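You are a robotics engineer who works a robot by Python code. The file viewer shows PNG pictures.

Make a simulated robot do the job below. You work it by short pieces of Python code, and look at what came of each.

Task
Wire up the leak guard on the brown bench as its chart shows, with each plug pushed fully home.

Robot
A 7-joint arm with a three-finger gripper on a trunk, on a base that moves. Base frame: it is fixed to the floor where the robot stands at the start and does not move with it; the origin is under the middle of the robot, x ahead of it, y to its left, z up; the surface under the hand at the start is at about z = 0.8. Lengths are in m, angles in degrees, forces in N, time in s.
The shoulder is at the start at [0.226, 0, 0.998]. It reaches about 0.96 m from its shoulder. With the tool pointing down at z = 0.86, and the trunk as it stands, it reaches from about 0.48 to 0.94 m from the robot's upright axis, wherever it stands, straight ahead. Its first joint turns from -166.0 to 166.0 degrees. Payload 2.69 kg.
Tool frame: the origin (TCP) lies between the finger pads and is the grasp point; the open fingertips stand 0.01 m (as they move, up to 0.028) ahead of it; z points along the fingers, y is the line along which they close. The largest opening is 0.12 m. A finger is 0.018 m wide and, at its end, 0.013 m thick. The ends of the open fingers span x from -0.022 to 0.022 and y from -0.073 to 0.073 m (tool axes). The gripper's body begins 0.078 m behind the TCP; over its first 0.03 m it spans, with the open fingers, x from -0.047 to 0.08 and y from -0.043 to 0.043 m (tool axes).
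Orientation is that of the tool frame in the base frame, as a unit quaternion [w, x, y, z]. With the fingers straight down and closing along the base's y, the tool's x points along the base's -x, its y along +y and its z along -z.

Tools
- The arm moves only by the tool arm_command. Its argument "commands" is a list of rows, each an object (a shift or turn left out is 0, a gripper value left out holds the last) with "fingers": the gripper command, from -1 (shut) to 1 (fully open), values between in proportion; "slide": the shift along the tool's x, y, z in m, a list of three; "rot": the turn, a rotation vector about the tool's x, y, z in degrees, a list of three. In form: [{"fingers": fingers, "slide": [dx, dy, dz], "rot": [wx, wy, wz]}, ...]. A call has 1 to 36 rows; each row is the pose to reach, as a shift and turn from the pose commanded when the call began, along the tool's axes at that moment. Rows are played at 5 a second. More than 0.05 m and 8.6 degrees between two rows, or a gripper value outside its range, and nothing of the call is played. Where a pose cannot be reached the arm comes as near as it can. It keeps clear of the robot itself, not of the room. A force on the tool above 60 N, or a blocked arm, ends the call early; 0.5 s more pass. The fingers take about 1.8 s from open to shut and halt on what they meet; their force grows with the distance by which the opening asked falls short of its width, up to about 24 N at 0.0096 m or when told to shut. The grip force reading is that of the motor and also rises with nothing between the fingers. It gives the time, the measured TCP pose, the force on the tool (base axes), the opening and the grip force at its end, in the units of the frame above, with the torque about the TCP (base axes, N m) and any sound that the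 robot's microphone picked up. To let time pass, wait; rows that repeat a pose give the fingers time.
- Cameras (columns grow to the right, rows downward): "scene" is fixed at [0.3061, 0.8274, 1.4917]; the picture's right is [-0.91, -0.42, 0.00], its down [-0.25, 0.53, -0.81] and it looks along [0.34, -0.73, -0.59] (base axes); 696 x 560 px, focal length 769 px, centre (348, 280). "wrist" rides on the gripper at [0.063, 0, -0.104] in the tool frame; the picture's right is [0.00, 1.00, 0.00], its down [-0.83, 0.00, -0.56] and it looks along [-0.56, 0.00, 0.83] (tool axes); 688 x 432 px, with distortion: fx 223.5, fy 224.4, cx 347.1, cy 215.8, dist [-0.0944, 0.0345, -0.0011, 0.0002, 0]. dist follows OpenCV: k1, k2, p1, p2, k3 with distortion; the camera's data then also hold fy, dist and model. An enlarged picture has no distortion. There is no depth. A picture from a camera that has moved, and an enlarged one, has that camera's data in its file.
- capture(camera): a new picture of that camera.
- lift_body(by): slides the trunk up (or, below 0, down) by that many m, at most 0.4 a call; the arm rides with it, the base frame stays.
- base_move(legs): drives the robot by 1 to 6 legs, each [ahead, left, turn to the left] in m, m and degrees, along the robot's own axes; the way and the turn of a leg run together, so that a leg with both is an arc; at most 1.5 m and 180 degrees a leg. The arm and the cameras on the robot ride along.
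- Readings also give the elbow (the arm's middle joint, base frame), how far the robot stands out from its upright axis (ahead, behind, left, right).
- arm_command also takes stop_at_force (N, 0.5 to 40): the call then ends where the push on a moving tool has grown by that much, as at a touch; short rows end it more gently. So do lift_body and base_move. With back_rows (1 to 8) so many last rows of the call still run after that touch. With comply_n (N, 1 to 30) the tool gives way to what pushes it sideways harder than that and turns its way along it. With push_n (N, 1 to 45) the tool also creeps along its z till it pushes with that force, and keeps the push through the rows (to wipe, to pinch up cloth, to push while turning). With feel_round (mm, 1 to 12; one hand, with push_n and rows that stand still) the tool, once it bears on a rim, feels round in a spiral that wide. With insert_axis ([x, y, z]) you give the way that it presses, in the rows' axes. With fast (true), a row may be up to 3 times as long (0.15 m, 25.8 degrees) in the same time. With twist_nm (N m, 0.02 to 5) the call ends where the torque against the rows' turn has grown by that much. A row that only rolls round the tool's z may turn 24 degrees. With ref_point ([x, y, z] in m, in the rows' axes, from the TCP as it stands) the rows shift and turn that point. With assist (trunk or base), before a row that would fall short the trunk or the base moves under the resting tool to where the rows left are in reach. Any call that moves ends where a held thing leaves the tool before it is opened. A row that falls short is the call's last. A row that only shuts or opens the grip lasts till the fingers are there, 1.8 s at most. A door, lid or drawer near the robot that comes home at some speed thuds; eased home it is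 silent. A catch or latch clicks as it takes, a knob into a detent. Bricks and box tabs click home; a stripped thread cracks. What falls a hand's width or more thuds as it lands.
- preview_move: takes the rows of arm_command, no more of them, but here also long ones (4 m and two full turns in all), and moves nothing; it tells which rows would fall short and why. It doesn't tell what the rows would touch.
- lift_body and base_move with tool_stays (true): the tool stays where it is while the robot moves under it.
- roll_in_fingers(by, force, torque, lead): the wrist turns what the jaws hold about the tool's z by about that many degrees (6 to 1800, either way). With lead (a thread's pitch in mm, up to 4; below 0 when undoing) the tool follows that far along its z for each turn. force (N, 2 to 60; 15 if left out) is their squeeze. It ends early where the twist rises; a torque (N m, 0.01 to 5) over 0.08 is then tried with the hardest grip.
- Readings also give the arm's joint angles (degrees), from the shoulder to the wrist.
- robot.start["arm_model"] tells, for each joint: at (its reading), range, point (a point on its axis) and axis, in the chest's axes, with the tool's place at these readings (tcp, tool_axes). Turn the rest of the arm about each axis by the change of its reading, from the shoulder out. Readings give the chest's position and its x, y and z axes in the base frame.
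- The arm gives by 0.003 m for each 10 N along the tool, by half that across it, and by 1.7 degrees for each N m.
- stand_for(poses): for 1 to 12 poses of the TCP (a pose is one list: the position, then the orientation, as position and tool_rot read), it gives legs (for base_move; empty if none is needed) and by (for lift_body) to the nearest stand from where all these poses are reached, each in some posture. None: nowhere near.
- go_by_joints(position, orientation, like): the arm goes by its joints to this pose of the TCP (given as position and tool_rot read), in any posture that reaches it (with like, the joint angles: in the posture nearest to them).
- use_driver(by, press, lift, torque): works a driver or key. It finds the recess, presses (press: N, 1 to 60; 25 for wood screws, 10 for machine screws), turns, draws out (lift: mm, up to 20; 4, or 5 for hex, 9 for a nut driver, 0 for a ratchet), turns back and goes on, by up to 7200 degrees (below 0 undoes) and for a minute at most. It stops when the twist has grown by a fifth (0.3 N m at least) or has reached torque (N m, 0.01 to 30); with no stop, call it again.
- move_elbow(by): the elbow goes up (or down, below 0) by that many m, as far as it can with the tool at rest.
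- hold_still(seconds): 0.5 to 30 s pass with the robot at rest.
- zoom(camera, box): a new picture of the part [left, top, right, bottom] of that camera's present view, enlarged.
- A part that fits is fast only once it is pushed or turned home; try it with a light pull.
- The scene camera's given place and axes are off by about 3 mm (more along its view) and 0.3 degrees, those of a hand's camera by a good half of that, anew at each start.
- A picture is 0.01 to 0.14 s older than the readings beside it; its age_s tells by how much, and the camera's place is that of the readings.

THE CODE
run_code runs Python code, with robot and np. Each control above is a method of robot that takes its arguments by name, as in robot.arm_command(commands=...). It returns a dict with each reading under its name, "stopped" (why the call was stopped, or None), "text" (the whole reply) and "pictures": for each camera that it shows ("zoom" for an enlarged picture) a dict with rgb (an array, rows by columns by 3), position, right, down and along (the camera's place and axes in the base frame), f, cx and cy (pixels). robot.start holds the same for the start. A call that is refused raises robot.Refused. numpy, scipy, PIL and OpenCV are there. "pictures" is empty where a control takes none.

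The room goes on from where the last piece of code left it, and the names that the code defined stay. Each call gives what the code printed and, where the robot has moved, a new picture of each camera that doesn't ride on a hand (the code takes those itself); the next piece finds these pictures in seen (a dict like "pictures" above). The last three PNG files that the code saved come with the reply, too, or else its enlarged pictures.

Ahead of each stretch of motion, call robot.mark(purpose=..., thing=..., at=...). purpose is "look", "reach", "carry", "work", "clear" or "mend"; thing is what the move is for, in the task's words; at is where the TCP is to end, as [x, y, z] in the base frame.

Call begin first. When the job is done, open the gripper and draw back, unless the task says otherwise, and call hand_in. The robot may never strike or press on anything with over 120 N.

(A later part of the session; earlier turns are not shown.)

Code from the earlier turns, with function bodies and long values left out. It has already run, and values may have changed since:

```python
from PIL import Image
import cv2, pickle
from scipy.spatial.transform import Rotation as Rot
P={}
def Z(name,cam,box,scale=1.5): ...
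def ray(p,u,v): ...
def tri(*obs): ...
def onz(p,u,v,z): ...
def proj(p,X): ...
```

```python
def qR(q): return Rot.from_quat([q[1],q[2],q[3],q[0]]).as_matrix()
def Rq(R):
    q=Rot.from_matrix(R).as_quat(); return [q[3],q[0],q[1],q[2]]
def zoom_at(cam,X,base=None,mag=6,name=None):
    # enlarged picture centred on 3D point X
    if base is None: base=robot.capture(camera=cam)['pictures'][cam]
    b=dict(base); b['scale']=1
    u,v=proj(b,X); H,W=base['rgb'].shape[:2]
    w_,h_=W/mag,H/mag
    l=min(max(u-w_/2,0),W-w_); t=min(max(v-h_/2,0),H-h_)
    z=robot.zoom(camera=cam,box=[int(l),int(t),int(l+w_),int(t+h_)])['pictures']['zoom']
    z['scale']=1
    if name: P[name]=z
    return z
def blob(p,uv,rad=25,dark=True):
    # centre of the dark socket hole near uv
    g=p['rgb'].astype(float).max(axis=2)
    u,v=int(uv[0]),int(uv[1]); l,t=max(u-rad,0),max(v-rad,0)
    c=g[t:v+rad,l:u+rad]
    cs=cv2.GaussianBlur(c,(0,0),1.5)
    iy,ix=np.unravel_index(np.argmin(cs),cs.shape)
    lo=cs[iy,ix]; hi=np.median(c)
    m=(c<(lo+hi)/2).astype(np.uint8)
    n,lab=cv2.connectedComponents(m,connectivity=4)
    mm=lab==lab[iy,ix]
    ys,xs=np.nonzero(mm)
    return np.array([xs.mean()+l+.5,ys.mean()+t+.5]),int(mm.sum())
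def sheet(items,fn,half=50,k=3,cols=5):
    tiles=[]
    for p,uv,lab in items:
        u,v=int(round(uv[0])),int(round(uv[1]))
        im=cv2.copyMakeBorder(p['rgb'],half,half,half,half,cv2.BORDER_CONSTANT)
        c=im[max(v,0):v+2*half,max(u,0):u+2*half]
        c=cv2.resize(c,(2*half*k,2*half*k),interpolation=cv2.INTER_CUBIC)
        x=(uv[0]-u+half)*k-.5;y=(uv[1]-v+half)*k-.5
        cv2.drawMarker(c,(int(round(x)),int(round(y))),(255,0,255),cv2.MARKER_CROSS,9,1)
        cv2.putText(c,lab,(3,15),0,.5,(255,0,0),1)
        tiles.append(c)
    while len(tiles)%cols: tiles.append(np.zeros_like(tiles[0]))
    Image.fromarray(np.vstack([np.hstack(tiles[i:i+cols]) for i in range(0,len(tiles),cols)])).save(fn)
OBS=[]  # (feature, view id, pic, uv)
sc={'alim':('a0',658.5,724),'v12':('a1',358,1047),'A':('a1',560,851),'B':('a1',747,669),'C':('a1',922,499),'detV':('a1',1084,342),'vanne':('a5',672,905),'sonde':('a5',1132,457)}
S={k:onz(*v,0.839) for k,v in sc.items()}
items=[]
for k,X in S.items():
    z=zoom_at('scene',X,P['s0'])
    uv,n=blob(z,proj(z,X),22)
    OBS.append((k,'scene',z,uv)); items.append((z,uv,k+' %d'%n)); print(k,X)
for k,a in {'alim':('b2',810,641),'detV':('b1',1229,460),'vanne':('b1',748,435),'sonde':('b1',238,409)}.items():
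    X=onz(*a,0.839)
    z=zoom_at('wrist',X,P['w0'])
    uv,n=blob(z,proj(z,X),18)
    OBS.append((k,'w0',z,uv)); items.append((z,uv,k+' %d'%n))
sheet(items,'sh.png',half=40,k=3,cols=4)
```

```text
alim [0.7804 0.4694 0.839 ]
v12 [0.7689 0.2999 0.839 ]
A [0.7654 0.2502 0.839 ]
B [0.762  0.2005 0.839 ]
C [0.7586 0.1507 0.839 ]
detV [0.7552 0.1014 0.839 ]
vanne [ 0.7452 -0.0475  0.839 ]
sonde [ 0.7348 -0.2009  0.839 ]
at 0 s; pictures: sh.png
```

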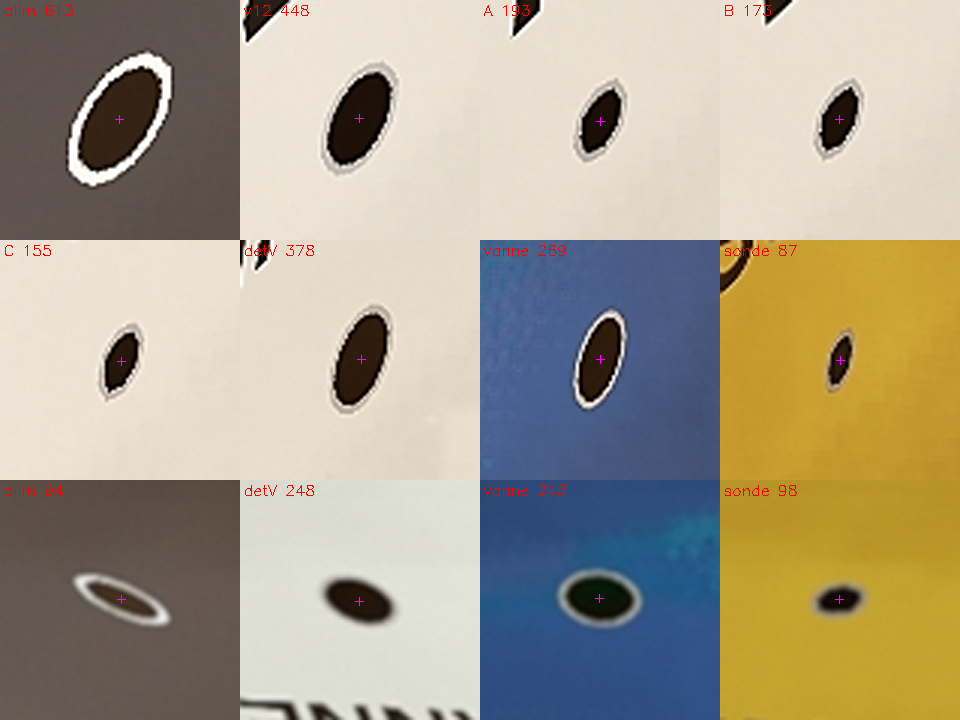

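```python
from scipy.optimize import least_squares
CAL={'scene':np.zeros(6),'wrist':np.zeros(6)}
def corr(p,cam,c=None):
    # picture data with the mount correction (camera axes: shift m, turn rad)
    if c is None: c=CAL[cam]
    Rc=np.array([p['right'],p['down'],p['along']]).T
    U,_,Vt=np.linalg.svd(Rc); Rc=U@Vt
    q=dict(p); q['position']=p['position']+Rc@c[:3]
    R2=Rc@Rot.from_rotvec(c[3:]).as_matrix()
    q['right'],q['down'],q['along']=R2.T
    return q
SOCK=['alim','v12','A','B','C','detV','vanne','sonde']
def bundle(verbose=True,sv=0.0002,sr=0.03):
    feats=sorted({o[0] for o in OBS}); views=sorted({o[1] for o in OBS if o[1]!='scene'})
    x0=np.concatenate([CAL['scene'],CAL['wrist'],np.zeros(6*len(views))]+[S[f] for f in feats])
    nv=12+6*len(views)
    def res(x,show=False):
        r=[];F={f:x[nv+3*i:nv+3+3*i] for i,f in enumerate(feats)}
        for f,v,p,uv in OBS:
            c=x[:6] if v=='scene' else x[6:12]+x[12+6*views.index(v):18+6*views.index(v)]
            q=corr(p,None,c); e=(proj(q,F[f])-uv)/p['f']/p.get('scale',1)
            dist=np.linalg.norm(F[f]-q['position'])
            sig=(0.00015 if v=='scene' else 0.0007)*(1 if f in SOCK else 1.5)
            r+=list(e/sig)
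            if show: print(f,v,np.round(e*dist*1000,2),end=' | ')
        r+=list(x[:3]/np.array([.002,.002,.004]))+list(x[3:6]/np.radians(.25))
        r+=list(x[6:9]/.0015)+list(x[9:12]/np.radians(.15))
        for i in range(len(views)): r+=list(x[12+6*i:15+6*i]/sv)+list(x[15+6*i:18+6*i]/np.radians(sr))
        zs=np.array([F[f][2] for f in SOCK]); r+=list((zs-zs.mean())/0.0001)
        ds=[F[b]-F[a] for a,b in zip(SOCK[1:5],SOCK[2:6])]; m=np.mean(ds,0)
        for d in ds: r+=list((d-m)/0.0001)
        return np.array(r)
    s=least_squares(res,x0,x_scale=1e-3,loss='soft_l1',f_scale=2)
    x=s.x; CAL['scene']=x[:6]; CAL['wrist']=x[6:12]
    cov=np.linalg.inv(s.jac.T@s.jac); sd=np.sqrt(np.diag(cov))
    for i,f in enumerate(feats): S[f]=x[nv+3*i:nv+3+3*i]
    for i,v in enumerate(views): VC[v]=x[12+6*i:18+6*i]
    if verbose:
        if verbose>1: res(x,True); print()
        print('cost',round(s.cost,1),'n',len(OBS))
        print('scene',x[:3]*1000,np.degrees(x[3:6])); print('wrist',x[6:9]*1000,np.degrees(x[9:12]),'sd',sd[6:9]*1000,np.degrees(sd[9:12]))
        for i,f in enumerate(feats): print(f,S[f],np.round(sd[nv+3*i:nv+3+3*i]*1000,2))
VC={}
bundle(2)
d=S['v12']-S['detV']; print(np.linalg.norm(d),np.degrees(np.arctan2(d[0],d[1])))
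for n,a,b in [('g1',('a3',236,651),('b1',959,343)),('g2',('a3',531,821),('b1',1027,220)),('b1',('a4',657,277),('b0',280,621)),('b2',('a4',1016,352),('b0',248,375)),('r1',('a2',396,678),('b2',551,331)),('r2',('a2',850,929),('b2',665,191))]:
    print(n,tri((corr(P[a[0]],'scene'),)+a[1:],(corr(P[b[0]],'wrist'),)+b[1:]))
```

```text
alim scene [0.01 0.01] | v12 scene [0.02 0.  ] | A scene [-0.01  0.  ] | B scene [-0.01 -0.02] | C scene [-0.01  0.02] | detV scene [ 0.01 -0.02] | vanne scene [-0.01 -0.03] | sonde scene [0.02 0.03] | alim w0 [-0.03  0.07] | detV w0 [ 0.03 -0.07] | vanne w0 [ 0.02 -0.07] | sonde w0 [-0.02  0.09] | 
cost 0.9 n 12
scene [-0.0456 -0.6246 -0.6335] [ 0.2521 -0.052  -0.0382]
wrist [ 0.109  -0.2512  0.2342] [ 0.0241 -0.0374 -0.0084] sd [1.4959 1.4381 1.4692] [0.1464 0.095  0.1157]
A [0.7674 0.2479 0.8427] [2.11 1.75 2.2 ]
B [0.7642 0.198  0.8427] [2.09 1.67 2.2 ]
C [0.761  0.148  0.8427] [2.08 1.62 2.2 ]
alim [0.7815 0.4679 0.8427] [2.27 2.3  2.2 ]
detV [0.7579 0.0981 0.8427] [2.08 1.6  2.19]
sonde [ 0.7383 -0.2062  0.8427] [2.28 2.13 2.21]
v12 [0.7706 0.2979 0.8427] [2.14 1.84 2.2 ]
vanne [ 0.7483 -0.0517  0.8427] [2.14 1.72 2.2 ]
0.20021357918331645 3.6524047815576175
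g1 (array([0.7389, 0.0173, 0.8088]), [0.13, 0.13])
g2 (array([0.6911, 0.0328, 0.8089]), [0.02, 0.02])
b1 (array([ 0.5463, -0.1054,  0.8082]), [0.41, 0.41])
b2 (array([ 0.5006, -0.109 ,  0.8081]), [0.43, 0.43])
r1 (array([0.6607, 0.3272, 0.8092]), [0.01, 0.01])
r2 (array([0.6067, 0.3357, 0.8095]), [0.24, 0.24])
at 0 s; pictures: none, as the robot has not moved
```

```python
from scipy.ndimage import map_coordinates
from scipy.spatial import ConvexHull
def projN(p,X):
    s=p.get('scale',1); d=np.asarray(X)-p['position']; zz=d@p['along']
    return np.stack([(p['cx']+p['f']*(d@p['right'])/zz)*s,(p['cy']+p['f']*(d@p['down'])/zz)*s],-1)
def dirv(yaw,pit=0): 
    y,t=np.radians([yaw,pit]); return np.array([np.cos(y)*np.cos(t),np.sin(y)*np.cos(t),np.sin(t)])
def circ(C,d,r,n=48):
    a=np.cross(d,[0,0,1.]);a/=np.linalg.norm(a);b=np.cross(d,a);t=np.linspace(0,2*np.pi,n,endpoint=False)
    return C+r*(np.outer(np.cos(t),a)+np.outer(np.sin(t),b))
def parts(Sh,d,dim):
    rb,Lb,rp,Lp=dim; e=0.0012
    body=np.vstack([circ(Sh-d*s,d,r) for s,r in [(0,rb-e),(e*.3,rb-e*.3),(e,rb),(Lb-e,rb),(Lb-e*.3,rb-e*.3),(Lb,rb-e)]])
    pin=np.vstack([circ(Sh+d*s,d,r) for s,r in [(0,rp),(Lp-rp*.45,rp),(Lp,rp*.55)]])
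    boot=np.vstack([circ(Sh-d*s,d,r) for s,r in [(Lb,0.0048),(Lb+0.010,0.003)]])
    return body,pin,boot
def hull(p,X):
    u=projN(p,X); return u[ConvexHull(u).vertices]
def sdist(H,pts):
    # signed distance to convex polygon (ccw), + outside
    e=np.roll(H,-1,0)-H; n=np.stack([e[:,1],-e[:,0]],1); n/=np.linalg.norm(n,axis=1)[:,None]+1e-12
    return ((pts[:,None,:]-H[None])*n[None]).sum(-1).max(1)
def samples(H,step=3):
    e=np.roll(H,-1,0)-H; L=np.linalg.norm(e,axis=1); c=np.r_[0,np.cumsum(L)]
    t=np.arange(0,c[-1],step); i=np.searchsorted(c,t,side='right')-1
    return H[i]+e[i]*((t-c[i])/L[i])[:,None], np.stack([e[i,1],-e[i,0]],1)/L[i][:,None]
def cmap(rgb,col):
    f=cv2.GaussianBlur(rgb.astype(np.float32),(0,0),.7); r,g,b=f[...,0],f[...,1],f[...,2]
    if col=='r': return np.clip((r-2*g+b)/90,-.2,1)
    if col=='g': return np.clip((g-r+30)/100,-.2,1)
    if col=='b': return np.clip((b-r+50)/140,-.2,1)
def edges(p,Sh,d,dim,col,rng):
    q=dict(p);q['scale']=1
    b,pn,bt=[hull(q,x) for x in parts(Sh,d,dim)]
    pts,n=samples(b); ok=(sdist(pn,pts)>rng*.6+1)&(sdist(bt,pts)>rng*.6+2); pts,n=pts[ok],n[ok]
    m=cmap(p['rgb'],col); t=np.arange(-rng,rng+.01,.25)
    g=pts[:,None]+t[None,:,None]*n[:,None]-.5
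    pr=map_coordinates(m,[g[...,1],g[...,0]],order=1,mode='nearest')
    gr=-(pr[:,6:]-pr[:,:-6]); k=gr.argmax(1); good=gr.max(1)>.10
    return (pts+n*t[3:-3][k][:,None])[good]
def draw(p,Sh,d,dim,E=None,k=2,crop=True):
    q=dict(p);q['scale']=k
    im=cv2.resize(p['rgb'],None,fx=k,fy=k,interpolation=cv2.INTER_CUBIC); Hs=[]
    for x in parts(Sh,d,dim):
        H=hull(q,x);Hs.append(H); cv2.polylines(im,[((H-.5)*16).astype(np.int32)],True,(255,255,0),1,cv2.LINE_AA,4)
    if E is not None:
        for e in E: cv2.circle(im,tuple(int(v) for v in e*k),1,(0,0,0),-1)
    if crop:
        c=np.vstack(Hs); c=(c.min(0)+c.max(0))/2; h=crop if crop is not True else 230
        im=cv2.copyMakeBorder(im,h,h,h,h,cv2.BORDER_CONSTANT); u,v=int(c[0]),int(c[1]); im=im[v:v+2*h,u:u+2*h]
    return im
DIM={'r':[.007,.030,.00275,.011],'g':[.007,.028,.00175,.014],'b':[.0075,.030,.00317,.030]}
def fitplug(pics,Sh,yaw,col,pit=0,z=None,freedim=False,freepit=False,rngs=(14,8,4,3),tips=None):
    dim=list(DIM[col]); x=np.r_[Sh,yaw,pit,dim[0],dim[1]]
    for rng in rngs:
        Es=[edges(p,x[:3],dirv(x[3],x[4]),[x[5],x[6]]+dim[2:],col,rng) for p in pics]
        def res(y):
            r=[]
            for p,E in zip(pics,Es):
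                q=dict(p);q['scale']=1
                if len(E): r+=list(sdist(hull(q,parts(y[:3],dirv(y[3],y[4]),[y[5],y[6]]+dim[2:])[0]),E))
            r+=[(y[2]-z)*1e5 if z is not None else 0,(y[4]-pit)*(0.01 if freepit else 100),(y[5]-dim[0])*(10 if freedim else 1e6),(y[6]-dim[1])*(10 if freedim else 1e6)]
            return np.array(r)
        x=least_squares(res,x,x_scale=[1e-3]*3+[1,1,1e-3,1e-3],loss='cauchy',f_scale=1.0,diff_step=None).x
    return x,Es
PL={}
init={'r1':([.6607,.3272,.809],76,'a2',None),'r2':([.6067,.3357,.809],86,'a2',None),'g1':([.7389,.0173,.809],70,'a3','b1'),'g2':([.6911,.0328,.809],70,'a3','b1'),'b1':([.5463,-.1054,.809],-97,'a4','b0'),'b2':([.5006,-.109,.809],-93,'a4','b0')}
ims=[]
for n,(tip,yaw,a,b) in init.items():
    col=n[0]; pics=[corr(P[a],'scene')]+([corr(P[b],'wrist')] if b else [])
    x,Es=fitplug(pics,np.array(tip)-dirv(yaw)*DIM[col][3],yaw,col,z=None if b else .809,freedim=True)
    PL[n]=x; print(n,x,'pin',(np.array(tip)-x[:3])@dirv(x[3]))
    ims.append(draw(pics[0],x[:3],dirv(x[3],x[4]),[x[5],x[6]]+DIM[col][2:],Es[0]))
Image.fromarray(np.vstack([np.hstack(ims[:3]),np.hstack(ims[3:])])).save('fit.png')
```

```text
r1 [ 0.659   0.318   0.809  78.6157 -0.      0.0065  0.0298] pin 0.00932759908206458
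r2 [ 0.6065  0.3262  0.809  89.0659 -0.      0.0065  0.0297] pin 0.009457428909496602
g1 [ 0.7347  0.0044  0.8088 72.3961 -0.      0.0065  0.0299] pin 0.01354951847453906
g2 [ 0.6871  0.0193  0.8084 72.4428  0.      0.0064  0.03  ] pin 0.014077918655662195
b1 [  0.5506  -0.0772   0.8069 -98.2913   0.       0.0065   0.0302] pin 0.02848222728323644
b2 [  0.5023  -0.0818   0.8059 -93.3424  -0.       0.0065   0.0303] pin 0.027243759648456493
at 0 s; pictures: fit.png
```

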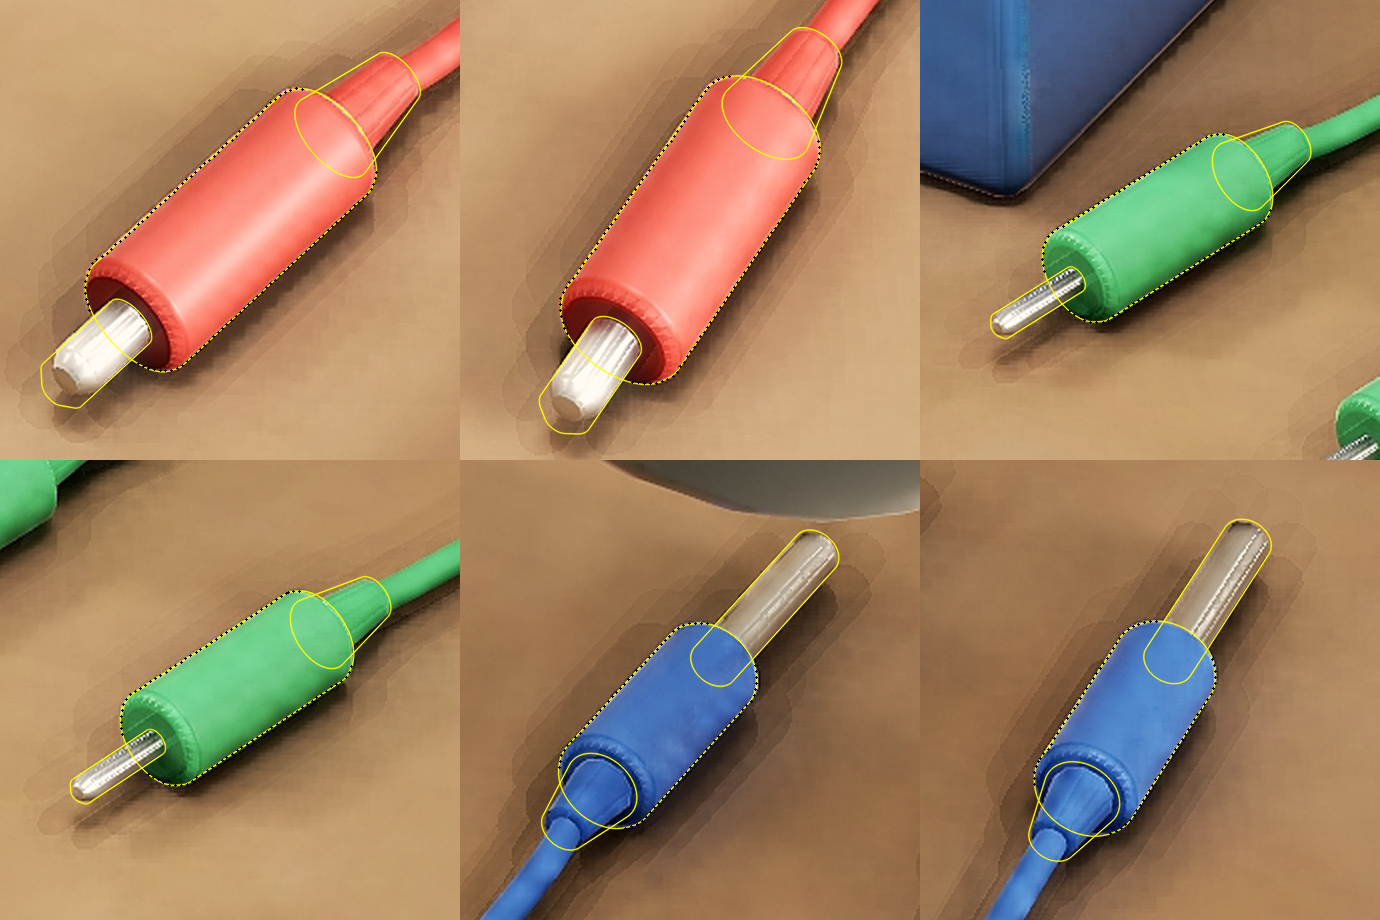

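```python
from scipy.spatial.transform import Slerp
DIM={'r':[.0065,.030,.00275,.0095],'g':[.0065,.030,.00175,.014],'b':[.0065,.030,.00317,.030]}
def Rt(yaw,pit=0): return Rot.from_euler('ZY',[yaw,-pit],degrees=True).as_matrix()@np.diag([-1.,1,-1])
ST={'p':np.array(robot.start['position']),'R':Rt(0),'f':1.0,'last':robot.start}
def row(p,R,f=None):
    r={'slide':[float(v) for v in ST['R'].T@(np.array(p)-ST['p'])],'rot':[float(v) for v in np.degrees(Rot.from_matrix(ST['R'].T@R).as_rotvec())]}
    if f is not None: r['fingers']=float(np.clip(f,-1,1))
    return r
def fw(w): return w/0.06-1
YI=-3.65
def gpose(n,z): 
    x=PL[n]; p=x[:3]-dirv(x[3])*.0235; p[2]=z; return p,Rt(x[3])
def ipose(s,back=0.0235): return S[s]-dirv(YI)*back+[0,0,.022],Rt(YI)
seq=[]
for n,s in [('r1','v12'),('r2','alim'),('g2','C'),('g1','sonde'),('b1','detV'),('b2','vanne')]:
    seq.append((n,gpose(n,.83))); seq.append((s,ipose(s)))
for lo,hi in [(0,4),(0,8),(8,12)]:
    rows=[row(*q) for _,q in seq[lo:hi]]
    try: print(lo,hi,robot.preview_move(commands=rows)['text'])
    except robot.Refused as e: print(e)
```

```text
0 4 would fall short: row 4 (row 4: joint 7 at its end (1 is at the shoulder); short by 0.055 m and 23.0 degrees; another posture of the arm reaches the last pose; with assist the robot looks for a place from which the rows are in reach)
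0 8 would fall short: row 4, 5 (row 4: joint 7 at its end (1 is at the shoulder); short by 0.055 m and 23.0 degrees; another posture of the arm reaches the last pose; with assist the robot looks for a place from which the rows are in reach)
8 12 would fall short: row 1, 2, 3, 4 (row 1: joint 6, 7 at its end (1 is at the shoulder); short by 0.052 m and 22.0 degrees; another posture of the arm reaches the last pose; with assist the robot looks for a place from which the rows are in reach)
at 0 s; pictures: scene
```

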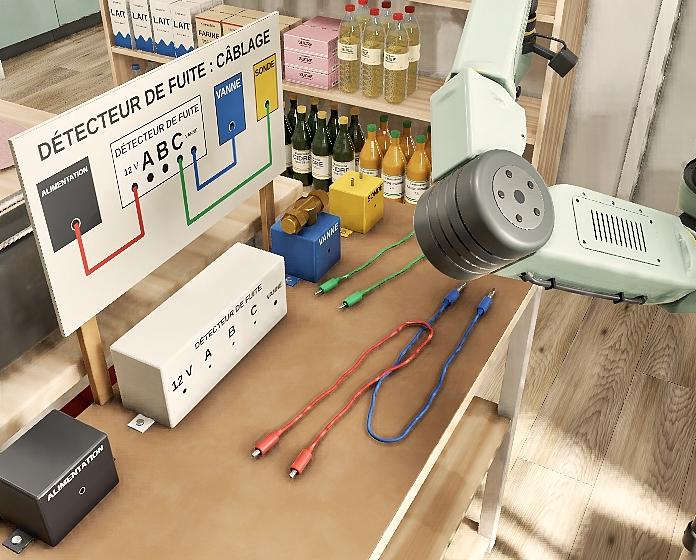

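```python
AM=robot.start['arm_model']
def fk(q):
    T=np.eye(4); pts=[]
    for i in range(7):
        a=np.array(AM['axis'][i]);a=a/np.linalg.norm(a);p=np.array(AM['point'][i])
        pts.append(T[:3,:3]@p+T[:3,3])
        R=Rot.from_rotvec(a*np.radians(q[i]-AM['at'][i])).as_matrix(); M=np.eye(4);M[:3,:3]=R;M[:3,3]=p-R@p
        T=T@M
    return T[:3,:3]@np.array(AM['tcp'])+T[:3,3],T[:3,:3]@np.array(AM['tool_axes']).T,pts
def shifted(p,R,b):
    Rb=Rot.from_euler('z',b[2],degrees=True).as_matrix()
    return Rb.T@(p-np.array([b[0],b[1],0])),Rb.T@R
for b in [(0,.25,0),(0.05,.3,0),(0.05,.35,0),(0.08,.4,0)]:
    for idx in [(0,1,2,3),(0,3,4,5,6,7),(0,4,8,9,10,11)]:
        rows=[row(*shifted(*seq[i][1],b)) for i in idx]
        try: print(b,[seq[i][0] for i in idx],robot.preview_move(commands=rows)['text'])
        except robot.Refused as e: print(e)
print(robot.stand_for(poses=[list(p)+Rq(R) for _,(p,R) in seq])['text'])
```

```text
(0, 0.25, 0) ['r1', 'v12', 'r2', 'alim'] every row is in reach
(0, 0.25, 0) ['r1', 'alim', 'g2', 'C', 'g1', 'sonde'] every row is in reach
(0, 0.25, 0) ['r1', 'g2', 'b1', 'detV', 'b2', 'vanne'] would fall short: row 3 (row 3: joint 7 at its end (1 is at the shoulder); short by 0.005 m and 6.0 degrees; another posture of the arm reaches the last pose; with assist the robot looks for a place from which the rows are in reach)
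(0.05, 0.3, 0) ['r1', 'v12', 'r2', 'alim'] every row is in reach
(0.05, 0.3, 0) ['r1', 'alim', 'g2', 'C', 'g1', 'sonde'] every row is in reach
(0.05, 0.3, 0) ['r1', 'g2', 'b1', 'detV', 'b2', 'vanne'] every row is in reach
(0.05, 0.35, 0) ['r1', 'v12', 'r2', 'alim'] every row is in reach
(0.05, 0.35, 0) ['r1', 'alim', 'g2', 'C', 'g1', 'sonde'] every row is in reach
(0.05, 0.35, 0) ['r1', 'g2', 'b1', 'detV', 'b2', 'vanne'] every row is in reach
(0.08, 0.4, 0) ['r1', 'v12', 'r2', 'alim'] every row is in reach
(0.08, 0.4, 0) ['r1', 'alim', 'g2', 'C', 'g1', 'sonde'] would fall short: row 6 (row 6: the arm is stretched; short by 0.017 m and 7.0 degrees; no clear posture reaches the last pose from here; it does with the base 0.0 m ahead and -0.1 to the left; it does with the tool turned by [-30.0, 2.0, 0.0] degrees about the base axes; with assist the robot looks for a place from which the rows are in reach)
(0.08, 0.4, 0) ['r1', 'g2', 'b1', 'detV', 'b2', 'vanne'] every row is in reach
legs: [[0.075, 0.15, 0.0]]
by: 0.0
at 0 s; pictures: scene
```

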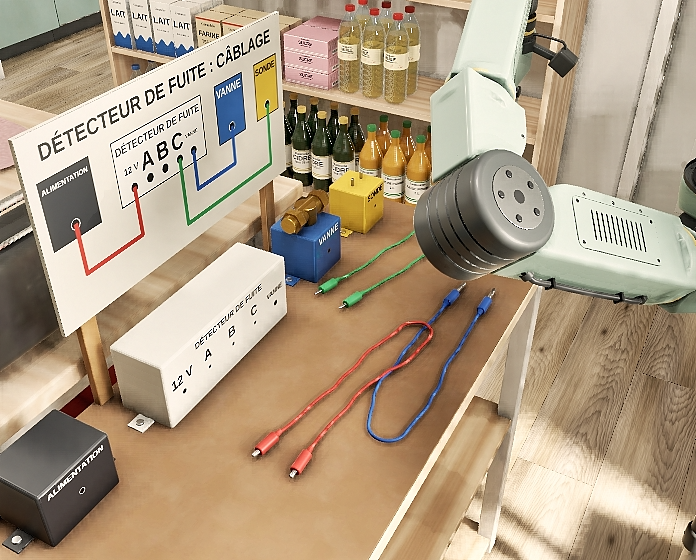

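```python
print(onz(corr(P['b0'],'wrist'),0,68,.802),onz(corr(P['b0'],'wrist'),1376,172,.802))
robot.mark(purpose='reach',thing='red lead plug',at=[0.6544,0.295,0.83])
r=robot.base_move(legs=[[0.06,0.315,0]])
print(r['text'])
```

```text
[ 0.4527 -0.1507  0.802 ] [0.4675 0.0997 0.802 ]
t: 2.9
position: [0.5802, 0.2463, 1.0586]
tool_rot: [0.001, 0.0, 1.0, -0.001]
contact_force: [-0.6, 0.4, 0.2]
wrist_torque: [-0.03, -0.02, 0.04]
gripper_width: 0.1199
gripper_force: 0.1
joint angles: [-53.4, 109.5, 49.0, 119.5, 50.1, 111.9, 98.5]
elbow: [0.5052, 0.564, 1.1392]
trunk travel left (down, up): [-0.575, 0.038]
robot x, y, heading: [0.0592, 0.3165, -0.1]
stands out: [0.567, 0.306, 0.32, 0.306]
chest position: [0.1873, 0.3152, 0.9985]
chest axes: [[1.0, 0.0008, 0.0], [-0.0008, 1.0, -0.0003], [0.0, 0.0003, 1.0]]
at 3 s; pictures: scene
```

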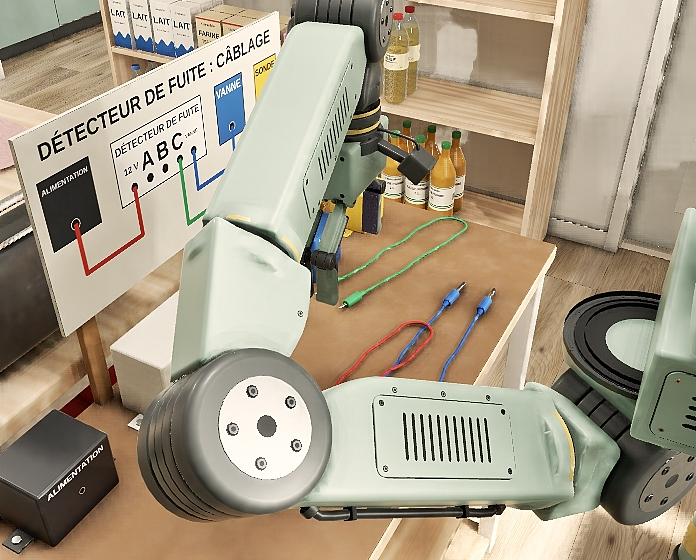

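```python
def look(name,show=True):
    w=robot.capture(camera='wrist'); p=w['pictures']['wrist']; P[name]=p
    if show: Image.fromarray(p['rgb']).resize((1376,864),Image.LANCZOS).save(name+'.png')
    return p
def socks(name,keys,fn='sh.png',rad=18,add=True):
    items=[];out=[]
    for k in keys:
        z=zoom_at('wrist',S[k],corr(P[name],'wrist'))
        u0=proj(corr(z,'wrist'),S[k])
        if not(20<u0[0]<668 and 20<u0[1]<412): print(k,'out');continue
        uv,n=blob(z,u0,rad)
        out.append((k,name,z,uv)); items.append((z,uv,k+' %d'%n)); print(k,np.round(uv-u0,1),end=' ')
    print()
    sheet(items,fn,half=40,k=3,cols=4)
    if add: OBS.extend(out)
    return out
p=look('w1')
print(p['position']-np.array(r['position']),P['w0']['position']-np.array(robot.start['position']),p['right'],p['along'])
o=socks('w1',SOCK,add=False)
```

```text
[-0.0612  0.0008  0.1062] [-0.0615 -0.0017  0.1052] [-0.0048  1.     -0.0007] [ 0.5564  0.0021 -0.8309]
alim [-6.  -5.9] v12 [ 2.4 -0.8] A [ 2.6 -1.1] B [ 3.  -1.2] C [ 3.2 -1.3] detV [ 3.7 -1.2] vanne [-5.9 -9.4] sonde [ 8.  -1.4]
at 3 s; pictures: w1.png, sh.png
```

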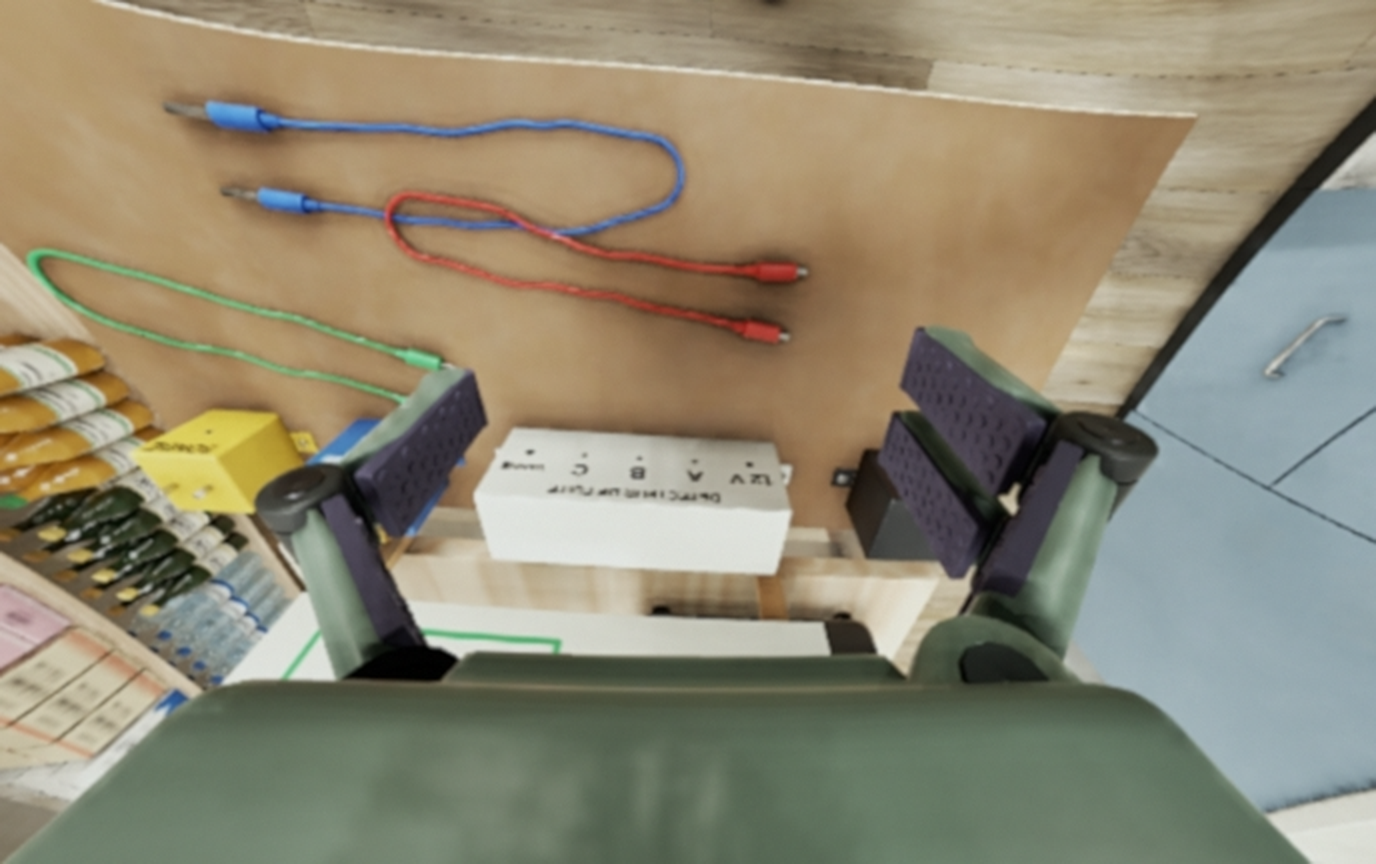

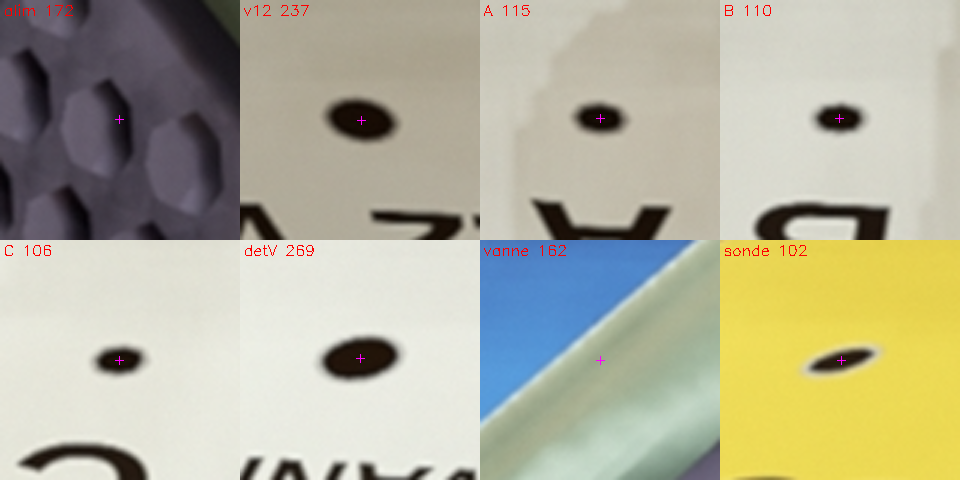

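```python
OBS.extend([x for x in o if x[0] not in('alim','vanne')])
bundle(1,sv=0.0005,sr=0.04)
from scipy.interpolate import CubicSpline, PchipInterpolator
ST['p']=np.array([0.5804,0.2478,1.06]); ST['R']=Rt(-0.05); ST['yaw']=-0.05; ST['pit']=0.
LOG=[]
def plan(wps,vmax=0.04,wmax=7.5,nmin=2,ease=True):
    # wps: (p,yaw[,pit]) through which the hand flows; gives rows' poses
    K=np.array([np.r_[ST['p'],ST['yaw'],ST['pit']]]+[np.r_[w[0],w[1],(w[2] if len(w)>2 else 0)] for w in wps])
    d=np.maximum(np.linalg.norm(np.diff(K[:,:3],axis=0),axis=1)/vmax,np.linalg.norm(np.diff(K[:,3:],axis=0),axis=1)/wmax)+1e-6
    s=np.r_[0,np.cumsum(d)]; f=PchipInterpolator(s,K)
    n=max(nmin,int(np.ceil(s[-1])))
    while True:
        t=np.arange(n+1)/n
        if ease and n>3:
            a=min(.5,2.5/n); v=np.minimum(1,np.minimum((t[1:]-.5/n)/a,(1-t[1:]+.5/n)/a)); t=np.r_[0,np.cumsum(v)]/v.sum()
        Q=f(t*s[-1])
        if np.linalg.norm(np.diff(Q[:,:3],axis=0),axis=1).max()<=min(vmax*1.15,.049) and np.linalg.norm(np.diff(Q[:,3:],axis=0),axis=1).max()<=min(wmax*1.1,8.4): return Q[1:]
        n+=1
def brief(r):
    print('t',r['t'],'pos',r['position'],'F',r['contact_force'],'T',r['wrist_torque'],'w',r['gripper_width'],'gf',r['gripper_force'],'q',r['joint angles'],'stopped',r['stopped'])
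    extra=[l for l in r['text'].split('\n') if l.split(':')[0] not in ('t','position','tool_rot','contact_force','wrist_torque','gripper_width','gripper_force','joint angles','elbow','trunk travel left (down, up)','robot x, y, heading','stands out','chest position','chest axes')]
    if extra: print('  ',extra)
def play(Q,fs=None,check=True,**kw):
    rows=[row(q[:3],Rt(q[3],q[4]),None if fs is None else fs[i]) for i,q in enumerate(Q)]
    if check:
        t=robot.preview_move(commands=rows)['text']
        if 'every row is in reach' not in t: print('PREVIEW',t); raise RuntimeError('not in reach')
    r=robot.arm_command(commands=rows,**kw); ST['last']=r
    q=Q[-1]; ST['p']=np.array(q[:3]);ST['yaw']=q[3];ST['pit']=q[4];ST['R']=Rt(q[3],q[4])
    if fs is not None: ST['f']=fs[-1]
    brief(r); print('   cmd',ST['p'],ST['yaw'],'read-cmd mm',(np.array(r['position'])-ST['p'])*1000)
    return r
def go(wps,f=None,fspan=(0,.7),hold=0,vmax=.04,wmax=7.5,nmin=2,**kw):
    Q=plan(wps,vmax,wmax,nmin); Q=np.vstack([Q]+[Q[-1:]]*hold); fs=None
    if f is not None:
        t=(np.arange(len(Q))+1)/len(Q); fs=ST['f']+(f-ST['f'])*np.clip((t-fspan[0])/(fspan[1]-fspan[0]),0,1)
    return play(Q,fs,**kw)
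r=go([([0.6544,0.295,0.875],78.6)],f=fw(.034))
p=look('w2'); print(ST['R'].T@(p['position']-ST['p']))
```

```text
cost 1.6 n 18
scene [-0.2857 -0.1915 -1.2224] [ 0.2499 -0.0593 -0.0841]
wrist [-0.1352 -0.1988  0.0923] [ 0.0315 -0.0911 -0.0484] sd [1.3931 1.4292 1.448 ] [0.1466 0.0653 0.097 ]
A [0.768  0.248  0.8416] [1.79 1.52 1.83]
B [0.7648 0.198  0.8416] [1.78 1.51 1.82]
C [0.7616 0.1479 0.8416] [1.78 1.52 1.82]
alim [0.7819 0.4683 0.8416] [1.91 1.71 1.83]
detV [0.7585 0.0979 0.8417] [1.78 1.53 1.82]
sonde [ 0.7392 -0.2071  0.8416] [1.95 1.84 1.83]
v12 [0.7712 0.298  0.8416] [1.81 1.53 1.83]
vanne [ 0.7491 -0.0522  0.8416] [1.84 1.63 1.82]
t 5.6 pos [0.6543, 0.2933, 0.8749] F [0.4, 0.2, 0.1] T [0.0, 0.01, 0.01] w 0.0337 gf 0.0 q [-63.3, 106.5, 79.2, 126.9, 70.2, 88.5, 36.5] stopped None
   ["joints allow a turn about the tool's z of: [140.0, -210.0]"]
   cmd [0.6544 0.295  0.875 ] 78.6 read-cmd mm [-0.1 -1.7 -0.1]
[ 0.064  -0.0008 -0.1052]
at 6 s; pictures: scene, w2.png
```

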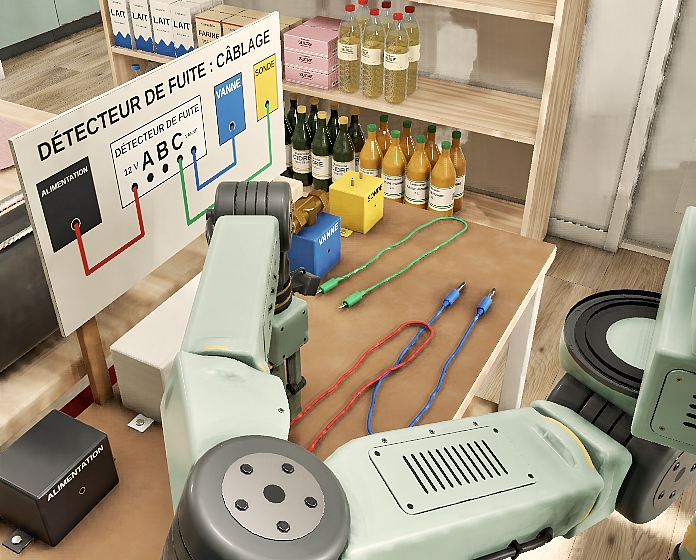

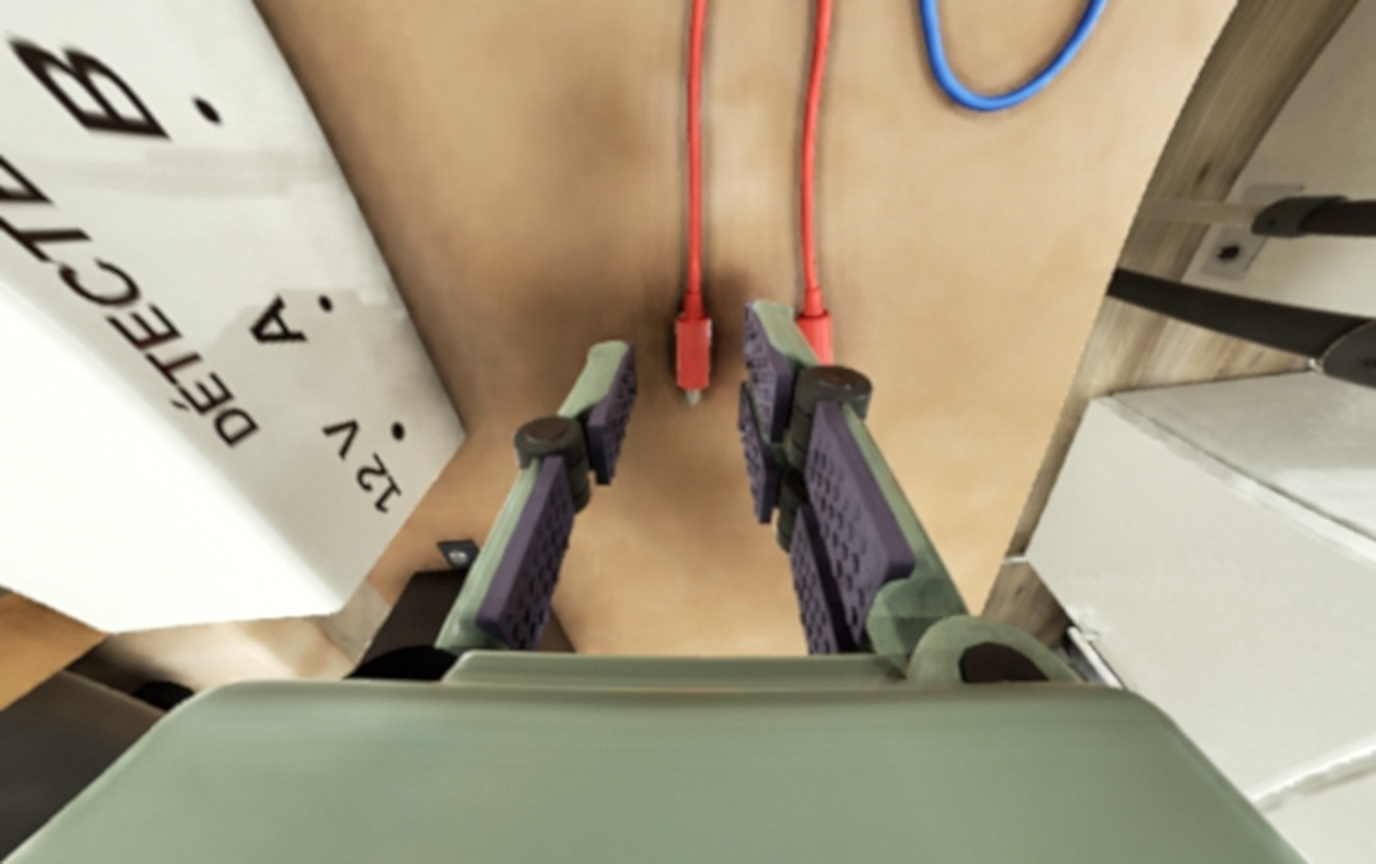

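```python
o=socks('w2',['v12','A','B'],rad=40)
bundle(2,sv=0.0007,sr=0.04)
print(VC)
Z('c0','wrist',[280,130,452,238],2)
```

```text
v12 [ 3.4 15.1] A [ 3.7 19. ] B [ 0.  19.6] 
alim scene [0.01 0.  ] | v12 scene [0.01 0.01] | A scene [-0.03  0.04] | B scene [-0.01 -0.05] | C scene [-0.    0.01] | detV scene [ 0.02 -0.03] | vanne scene [-0.02 -0.02] | sonde scene [0.02 0.03] | alim w0 [0.02 0.12] | detV w0 [-0.04 -0.08] | vanne w0 [ 0.01 -0.08] | sonde w0 [0.08 0.08] | v12 w1 [-0.04 -0.09] | A w1 [ 0.06 -0.02] | B w1 [-0.01  0.03] | C w1 [0.03 0.04] | detV w1 [0.03 0.02] | sonde w1 [-0.13  0.06] | v12 w2 [0.03 0.08] | A w2 [-0.08 -0.12] | B w2 [0.04 0.03] | 
cost 4.3 n 21
scene [ 0.0212 -0.4387 -1.0124] [ 0.2554 -0.0445 -0.0894]
wrist [ 0.3437 -1.4839 -0.5598] [-0.1103 -0.0829 -0.0493] sd [0.8018 1.1334 1.3231] [0.0995 0.0717 0.1024]
A [0.7668 0.2485 0.8429] [1.04 0.88 1.76]
B [0.7636 0.1985 0.8429] [1.03 0.88 1.76]
C [0.7605 0.1485 0.8429] [1.04 0.91 1.76]
alim [0.7807 0.4683 0.8429] [1.22 1.06 1.76]
detV [0.7573 0.0986 0.8429] [1.06 0.96 1.76]
sonde [ 0.7381 -0.2059  0.8429] [1.36 1.47 1.76]
v12 [0.77   0.2984 0.8429] [1.06 0.9  1.76]
vanne [ 0.7479 -0.0513  0.8429] [1.17 1.17 1.76]
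{'w0': array([ 0.0004, -0.    ,  0.0001,  0.    ,  0.0002,  0.0001]), 'w1': array([-0.0001,  0.0001, -0.0005, -0.    , -0.0003, -0.0002]), 'w2': array([-0.0002, -0.0004,  0.0002, -0.0001, -0.    ,  0.0001])}
c0 (433, 688, 3) 870.1 266.7 343.7
at 6 s; pictures: sh.png, c0.png
```

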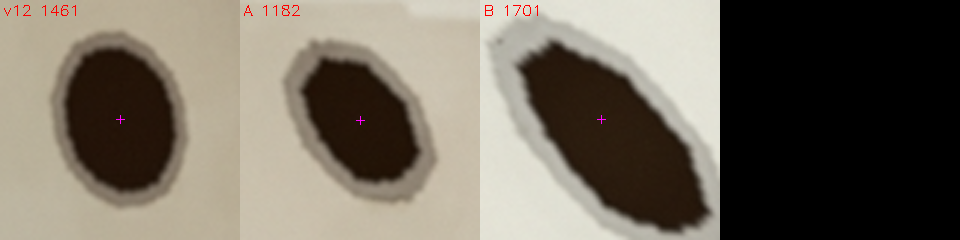

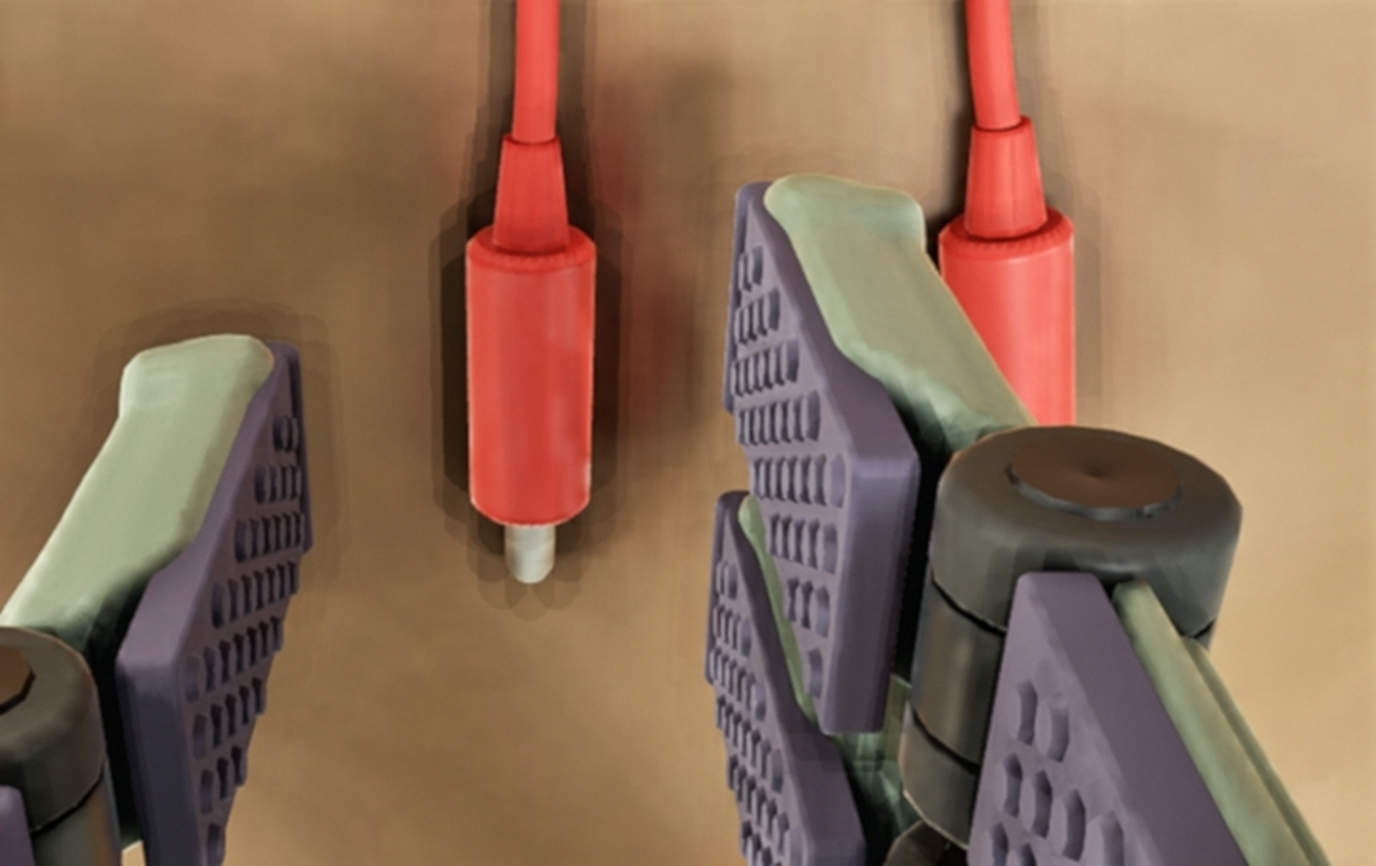

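```python
def cw(p,view=None): return corr(p,None,CAL['wrist']+(VC[view] if view in VC else 0))
q=cw(P['c0'],'w2')
Rc=np.array([q['right'],q['down'],q['along']]).T
print('cam in tool',ST['R'].T@(q['position']-ST['p']),'\n',ST['R'].T@Rc)
qt=dict(q); qt['position']=np.array([0.063,0,-0.104]); qt['right'],qt['down'],qt['along']=(ST['R'].T@Rc).T
for nm,u,v,y in [('th near',298,347,-.017),('th far',311,549,-.017),('rear near',738,188,.017),('rear far',724,405,.017),('front near',718,497,.017),('front far',706,678,.017),('th top near',120,662,-.017),('rear top near',850,458,.017),('rear top far',828,728,.017)]:
    o_,d=ray(qt,u,v); print(nm,o_+d*(y-o_[1])/d[1],' at z=.028',o_+d*(.028-o_[2])/d[2],' z=.02',o_+d*(.02-o_[2])/d[2])
zw1=zoom=None
x,Es=fitplug([corr(P['a2'],'scene'),q],PL['r1'][:3],PL['r1'][3],'r',freepit=True); print(x); PL['r1']=x
print('shoulder in tool',ST['R'].T@(x[:3]-ST['p']))
Image.fromarray(draw(q,x[:3],dirv(x[3],x[4]),DIM['r'],Es[1],k=3,crop=400)).save('fit.png')
```

```text
cam in tool [ 0.0658 -0.0006 -0.1044] 
 [[ 0.0071 -0.832  -0.5548]
 [ 1.      0.0054  0.0047]
 [-0.0009 -0.5548  0.832 ]]
th near [ 0.0122 -0.017   0.0175]  at z=.028 [ 0.0078 -0.0185  0.028 ]  z=.02 [ 0.0112 -0.0174  0.02  ]
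th far [-0.0044 -0.017   0.0166]  at z=.028 [-0.0107 -0.0186  0.028 ]  z=.02 [-0.0063 -0.0175  0.02  ]
rear near [0.0186 0.017  0.0356]  at z=.028 [0.021  0.0161 0.028 ]  z=.02 [0.0236 0.0151 0.02  ]
rear far [0.0001 0.017  0.0343]  at z=.028 [0.003  0.0162 0.028 ]  z=.02 [0.0066 0.0152 0.02  ]
front near [-0.0084  0.017   0.0337]  at z=.028 [-0.0055  0.0163  0.028 ]  z=.02 [-0.0013  0.0153  0.02  ]
front far [-0.027   0.017   0.0327]  at z=.028 [-0.0239  0.0164  0.028 ]  z=.02 [-0.0186  0.0154  0.02  ]
th top near [ 0.0233 -0.017  -0.0427]  at z=.028 [-0.0225 -0.0366  0.028 ]  z=.02 [-0.0173 -0.0344  0.02  ]
rear top near [ 0.0224  0.017  -0.0212]  at z=.028 [-0.0017  0.0271  0.028 ]  z=.02 [0.0022 0.0255 0.02  ]
rear top far [ 0.007  0.017 -0.024]  at z=.028 [-0.0294  0.0281  0.028 ]  z=.02 [-0.0238  0.0264  0.02  ]
[ 0.6591  0.3176  0.808  78.8077  0.2816  0.0065  0.03  ]
shoulder in tool [-0.0231 -0.0001  0.067 ]
at 6 s; pictures: fit.png
```

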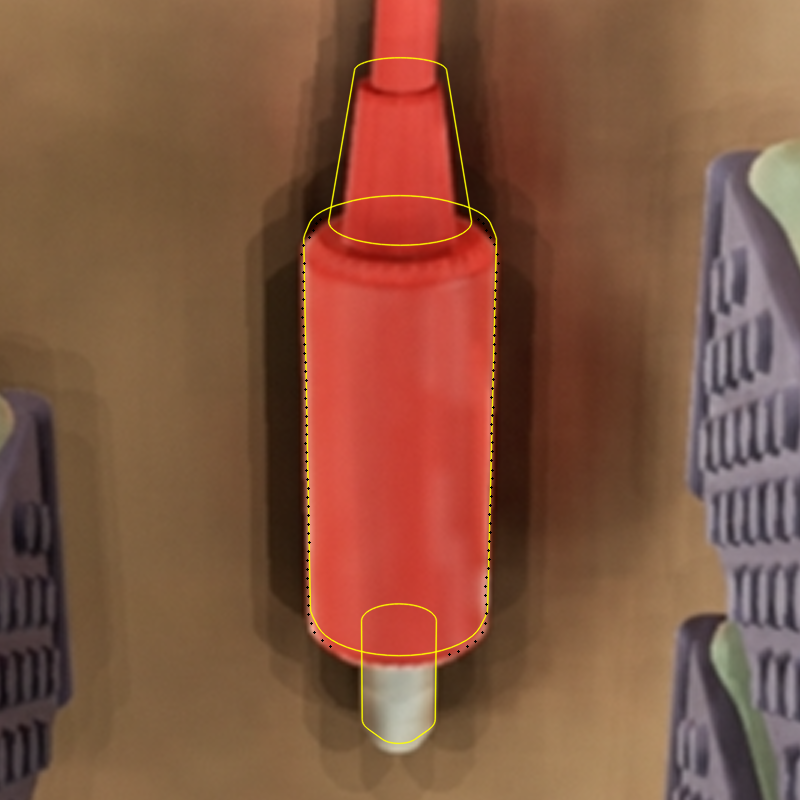

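```python
RCT=ST['R'].T@Rc
obs=[(298,345,.009,-1),(311,550,-.009,-1),(738,186,.022,1),(724,407,.004,1),(718,495,-.004,1),(706,680,-.022,1)]
def res(x):
    t=dict(q);t['position']=x[:3];t['right'],t['down'],t['along']=RCT.T
    return np.concatenate([proj(t,[a,s*x[3],0.027])-[u,v] for u,v,a,s in obs]+[[(x[3]-.0169)*1e4]])
s=least_squares(res,[.063,0,-.104,.0169],x_scale=1e-3);print(s.x,s.fun.round(1))
zz=zoom_at('wrist',PL['r1'][:3]-dirv(78.6)*.015,cw(P['w2'],'w2'),name='c1')
q1=cw(zz,'w2')
for z in (.808,.809,.810):
    x,Es=fitplug([q1],PL['r1'][:3],PL['r1'][3],'r',z=z,freedim=True,rngs=(14,8,5,3)); print(x,'rel cam',ST['R'].T@(x[:3]-q1['position']))
Image.fromarray(draw(q1,x[:3],dirv(x[3],x[4]),DIM['r'],Es[0],k=2,crop=400)).save('fit.png')
for n,a,b in [('g1',('a3',236,651),('b1',959,343)),('g2',('a3',531,821),('b1',1027,220)),('b1',('a4',657,277),('b0',280,621)),('b2',('a4',1016,352),('b0',248,375)),('r1',('a2',396,678),('b2',551,331)),('r2',('a2',850,929),('b2',665,191))]:
    print(n,tri((corr(P[a[0]],'scene'),)+a[1:],(cw(P[b[0]],'w0'),)+b[1:]))
```

```text
[ 0.0625  0.0011 -0.1012  0.0169] [-0.8  1.4  0.8 -2.2  2.4 -1.3 -0.1  0.9 -0.6  2.1 -2.  -0.9 -0.1]
[ 0.6593  0.3184  0.808  78.7336 -0.      0.0065  0.0298] rel cam [-0.0897  0.0004  0.1714]
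[ 0.6592  0.3179  0.809  78.7316 -0.      0.0065  0.0296] rel cam [-0.0892  0.0004  0.1704]
[ 0.6591  0.3174  0.81   78.7406 -0.      0.0065  0.0295] rel cam [-0.0886  0.0004  0.1694]
g1 (array([0.7384, 0.0177, 0.809 ]), [0.12, 0.12])
g2 (array([0.6906, 0.0332, 0.8091]), [0.03, 0.03])
b1 (array([ 0.5458, -0.1051,  0.8085]), [0.27, 0.27])
b2 (array([ 0.5001, -0.1087,  0.8086]), [0.3, 0.3])
r1 (array([0.6601, 0.3275, 0.8093]), [0.07, 0.07])
r2 (array([0.606 , 0.3359, 0.8095]), [0.12, 0.12])
at 6 s; pictures: fit.png
```

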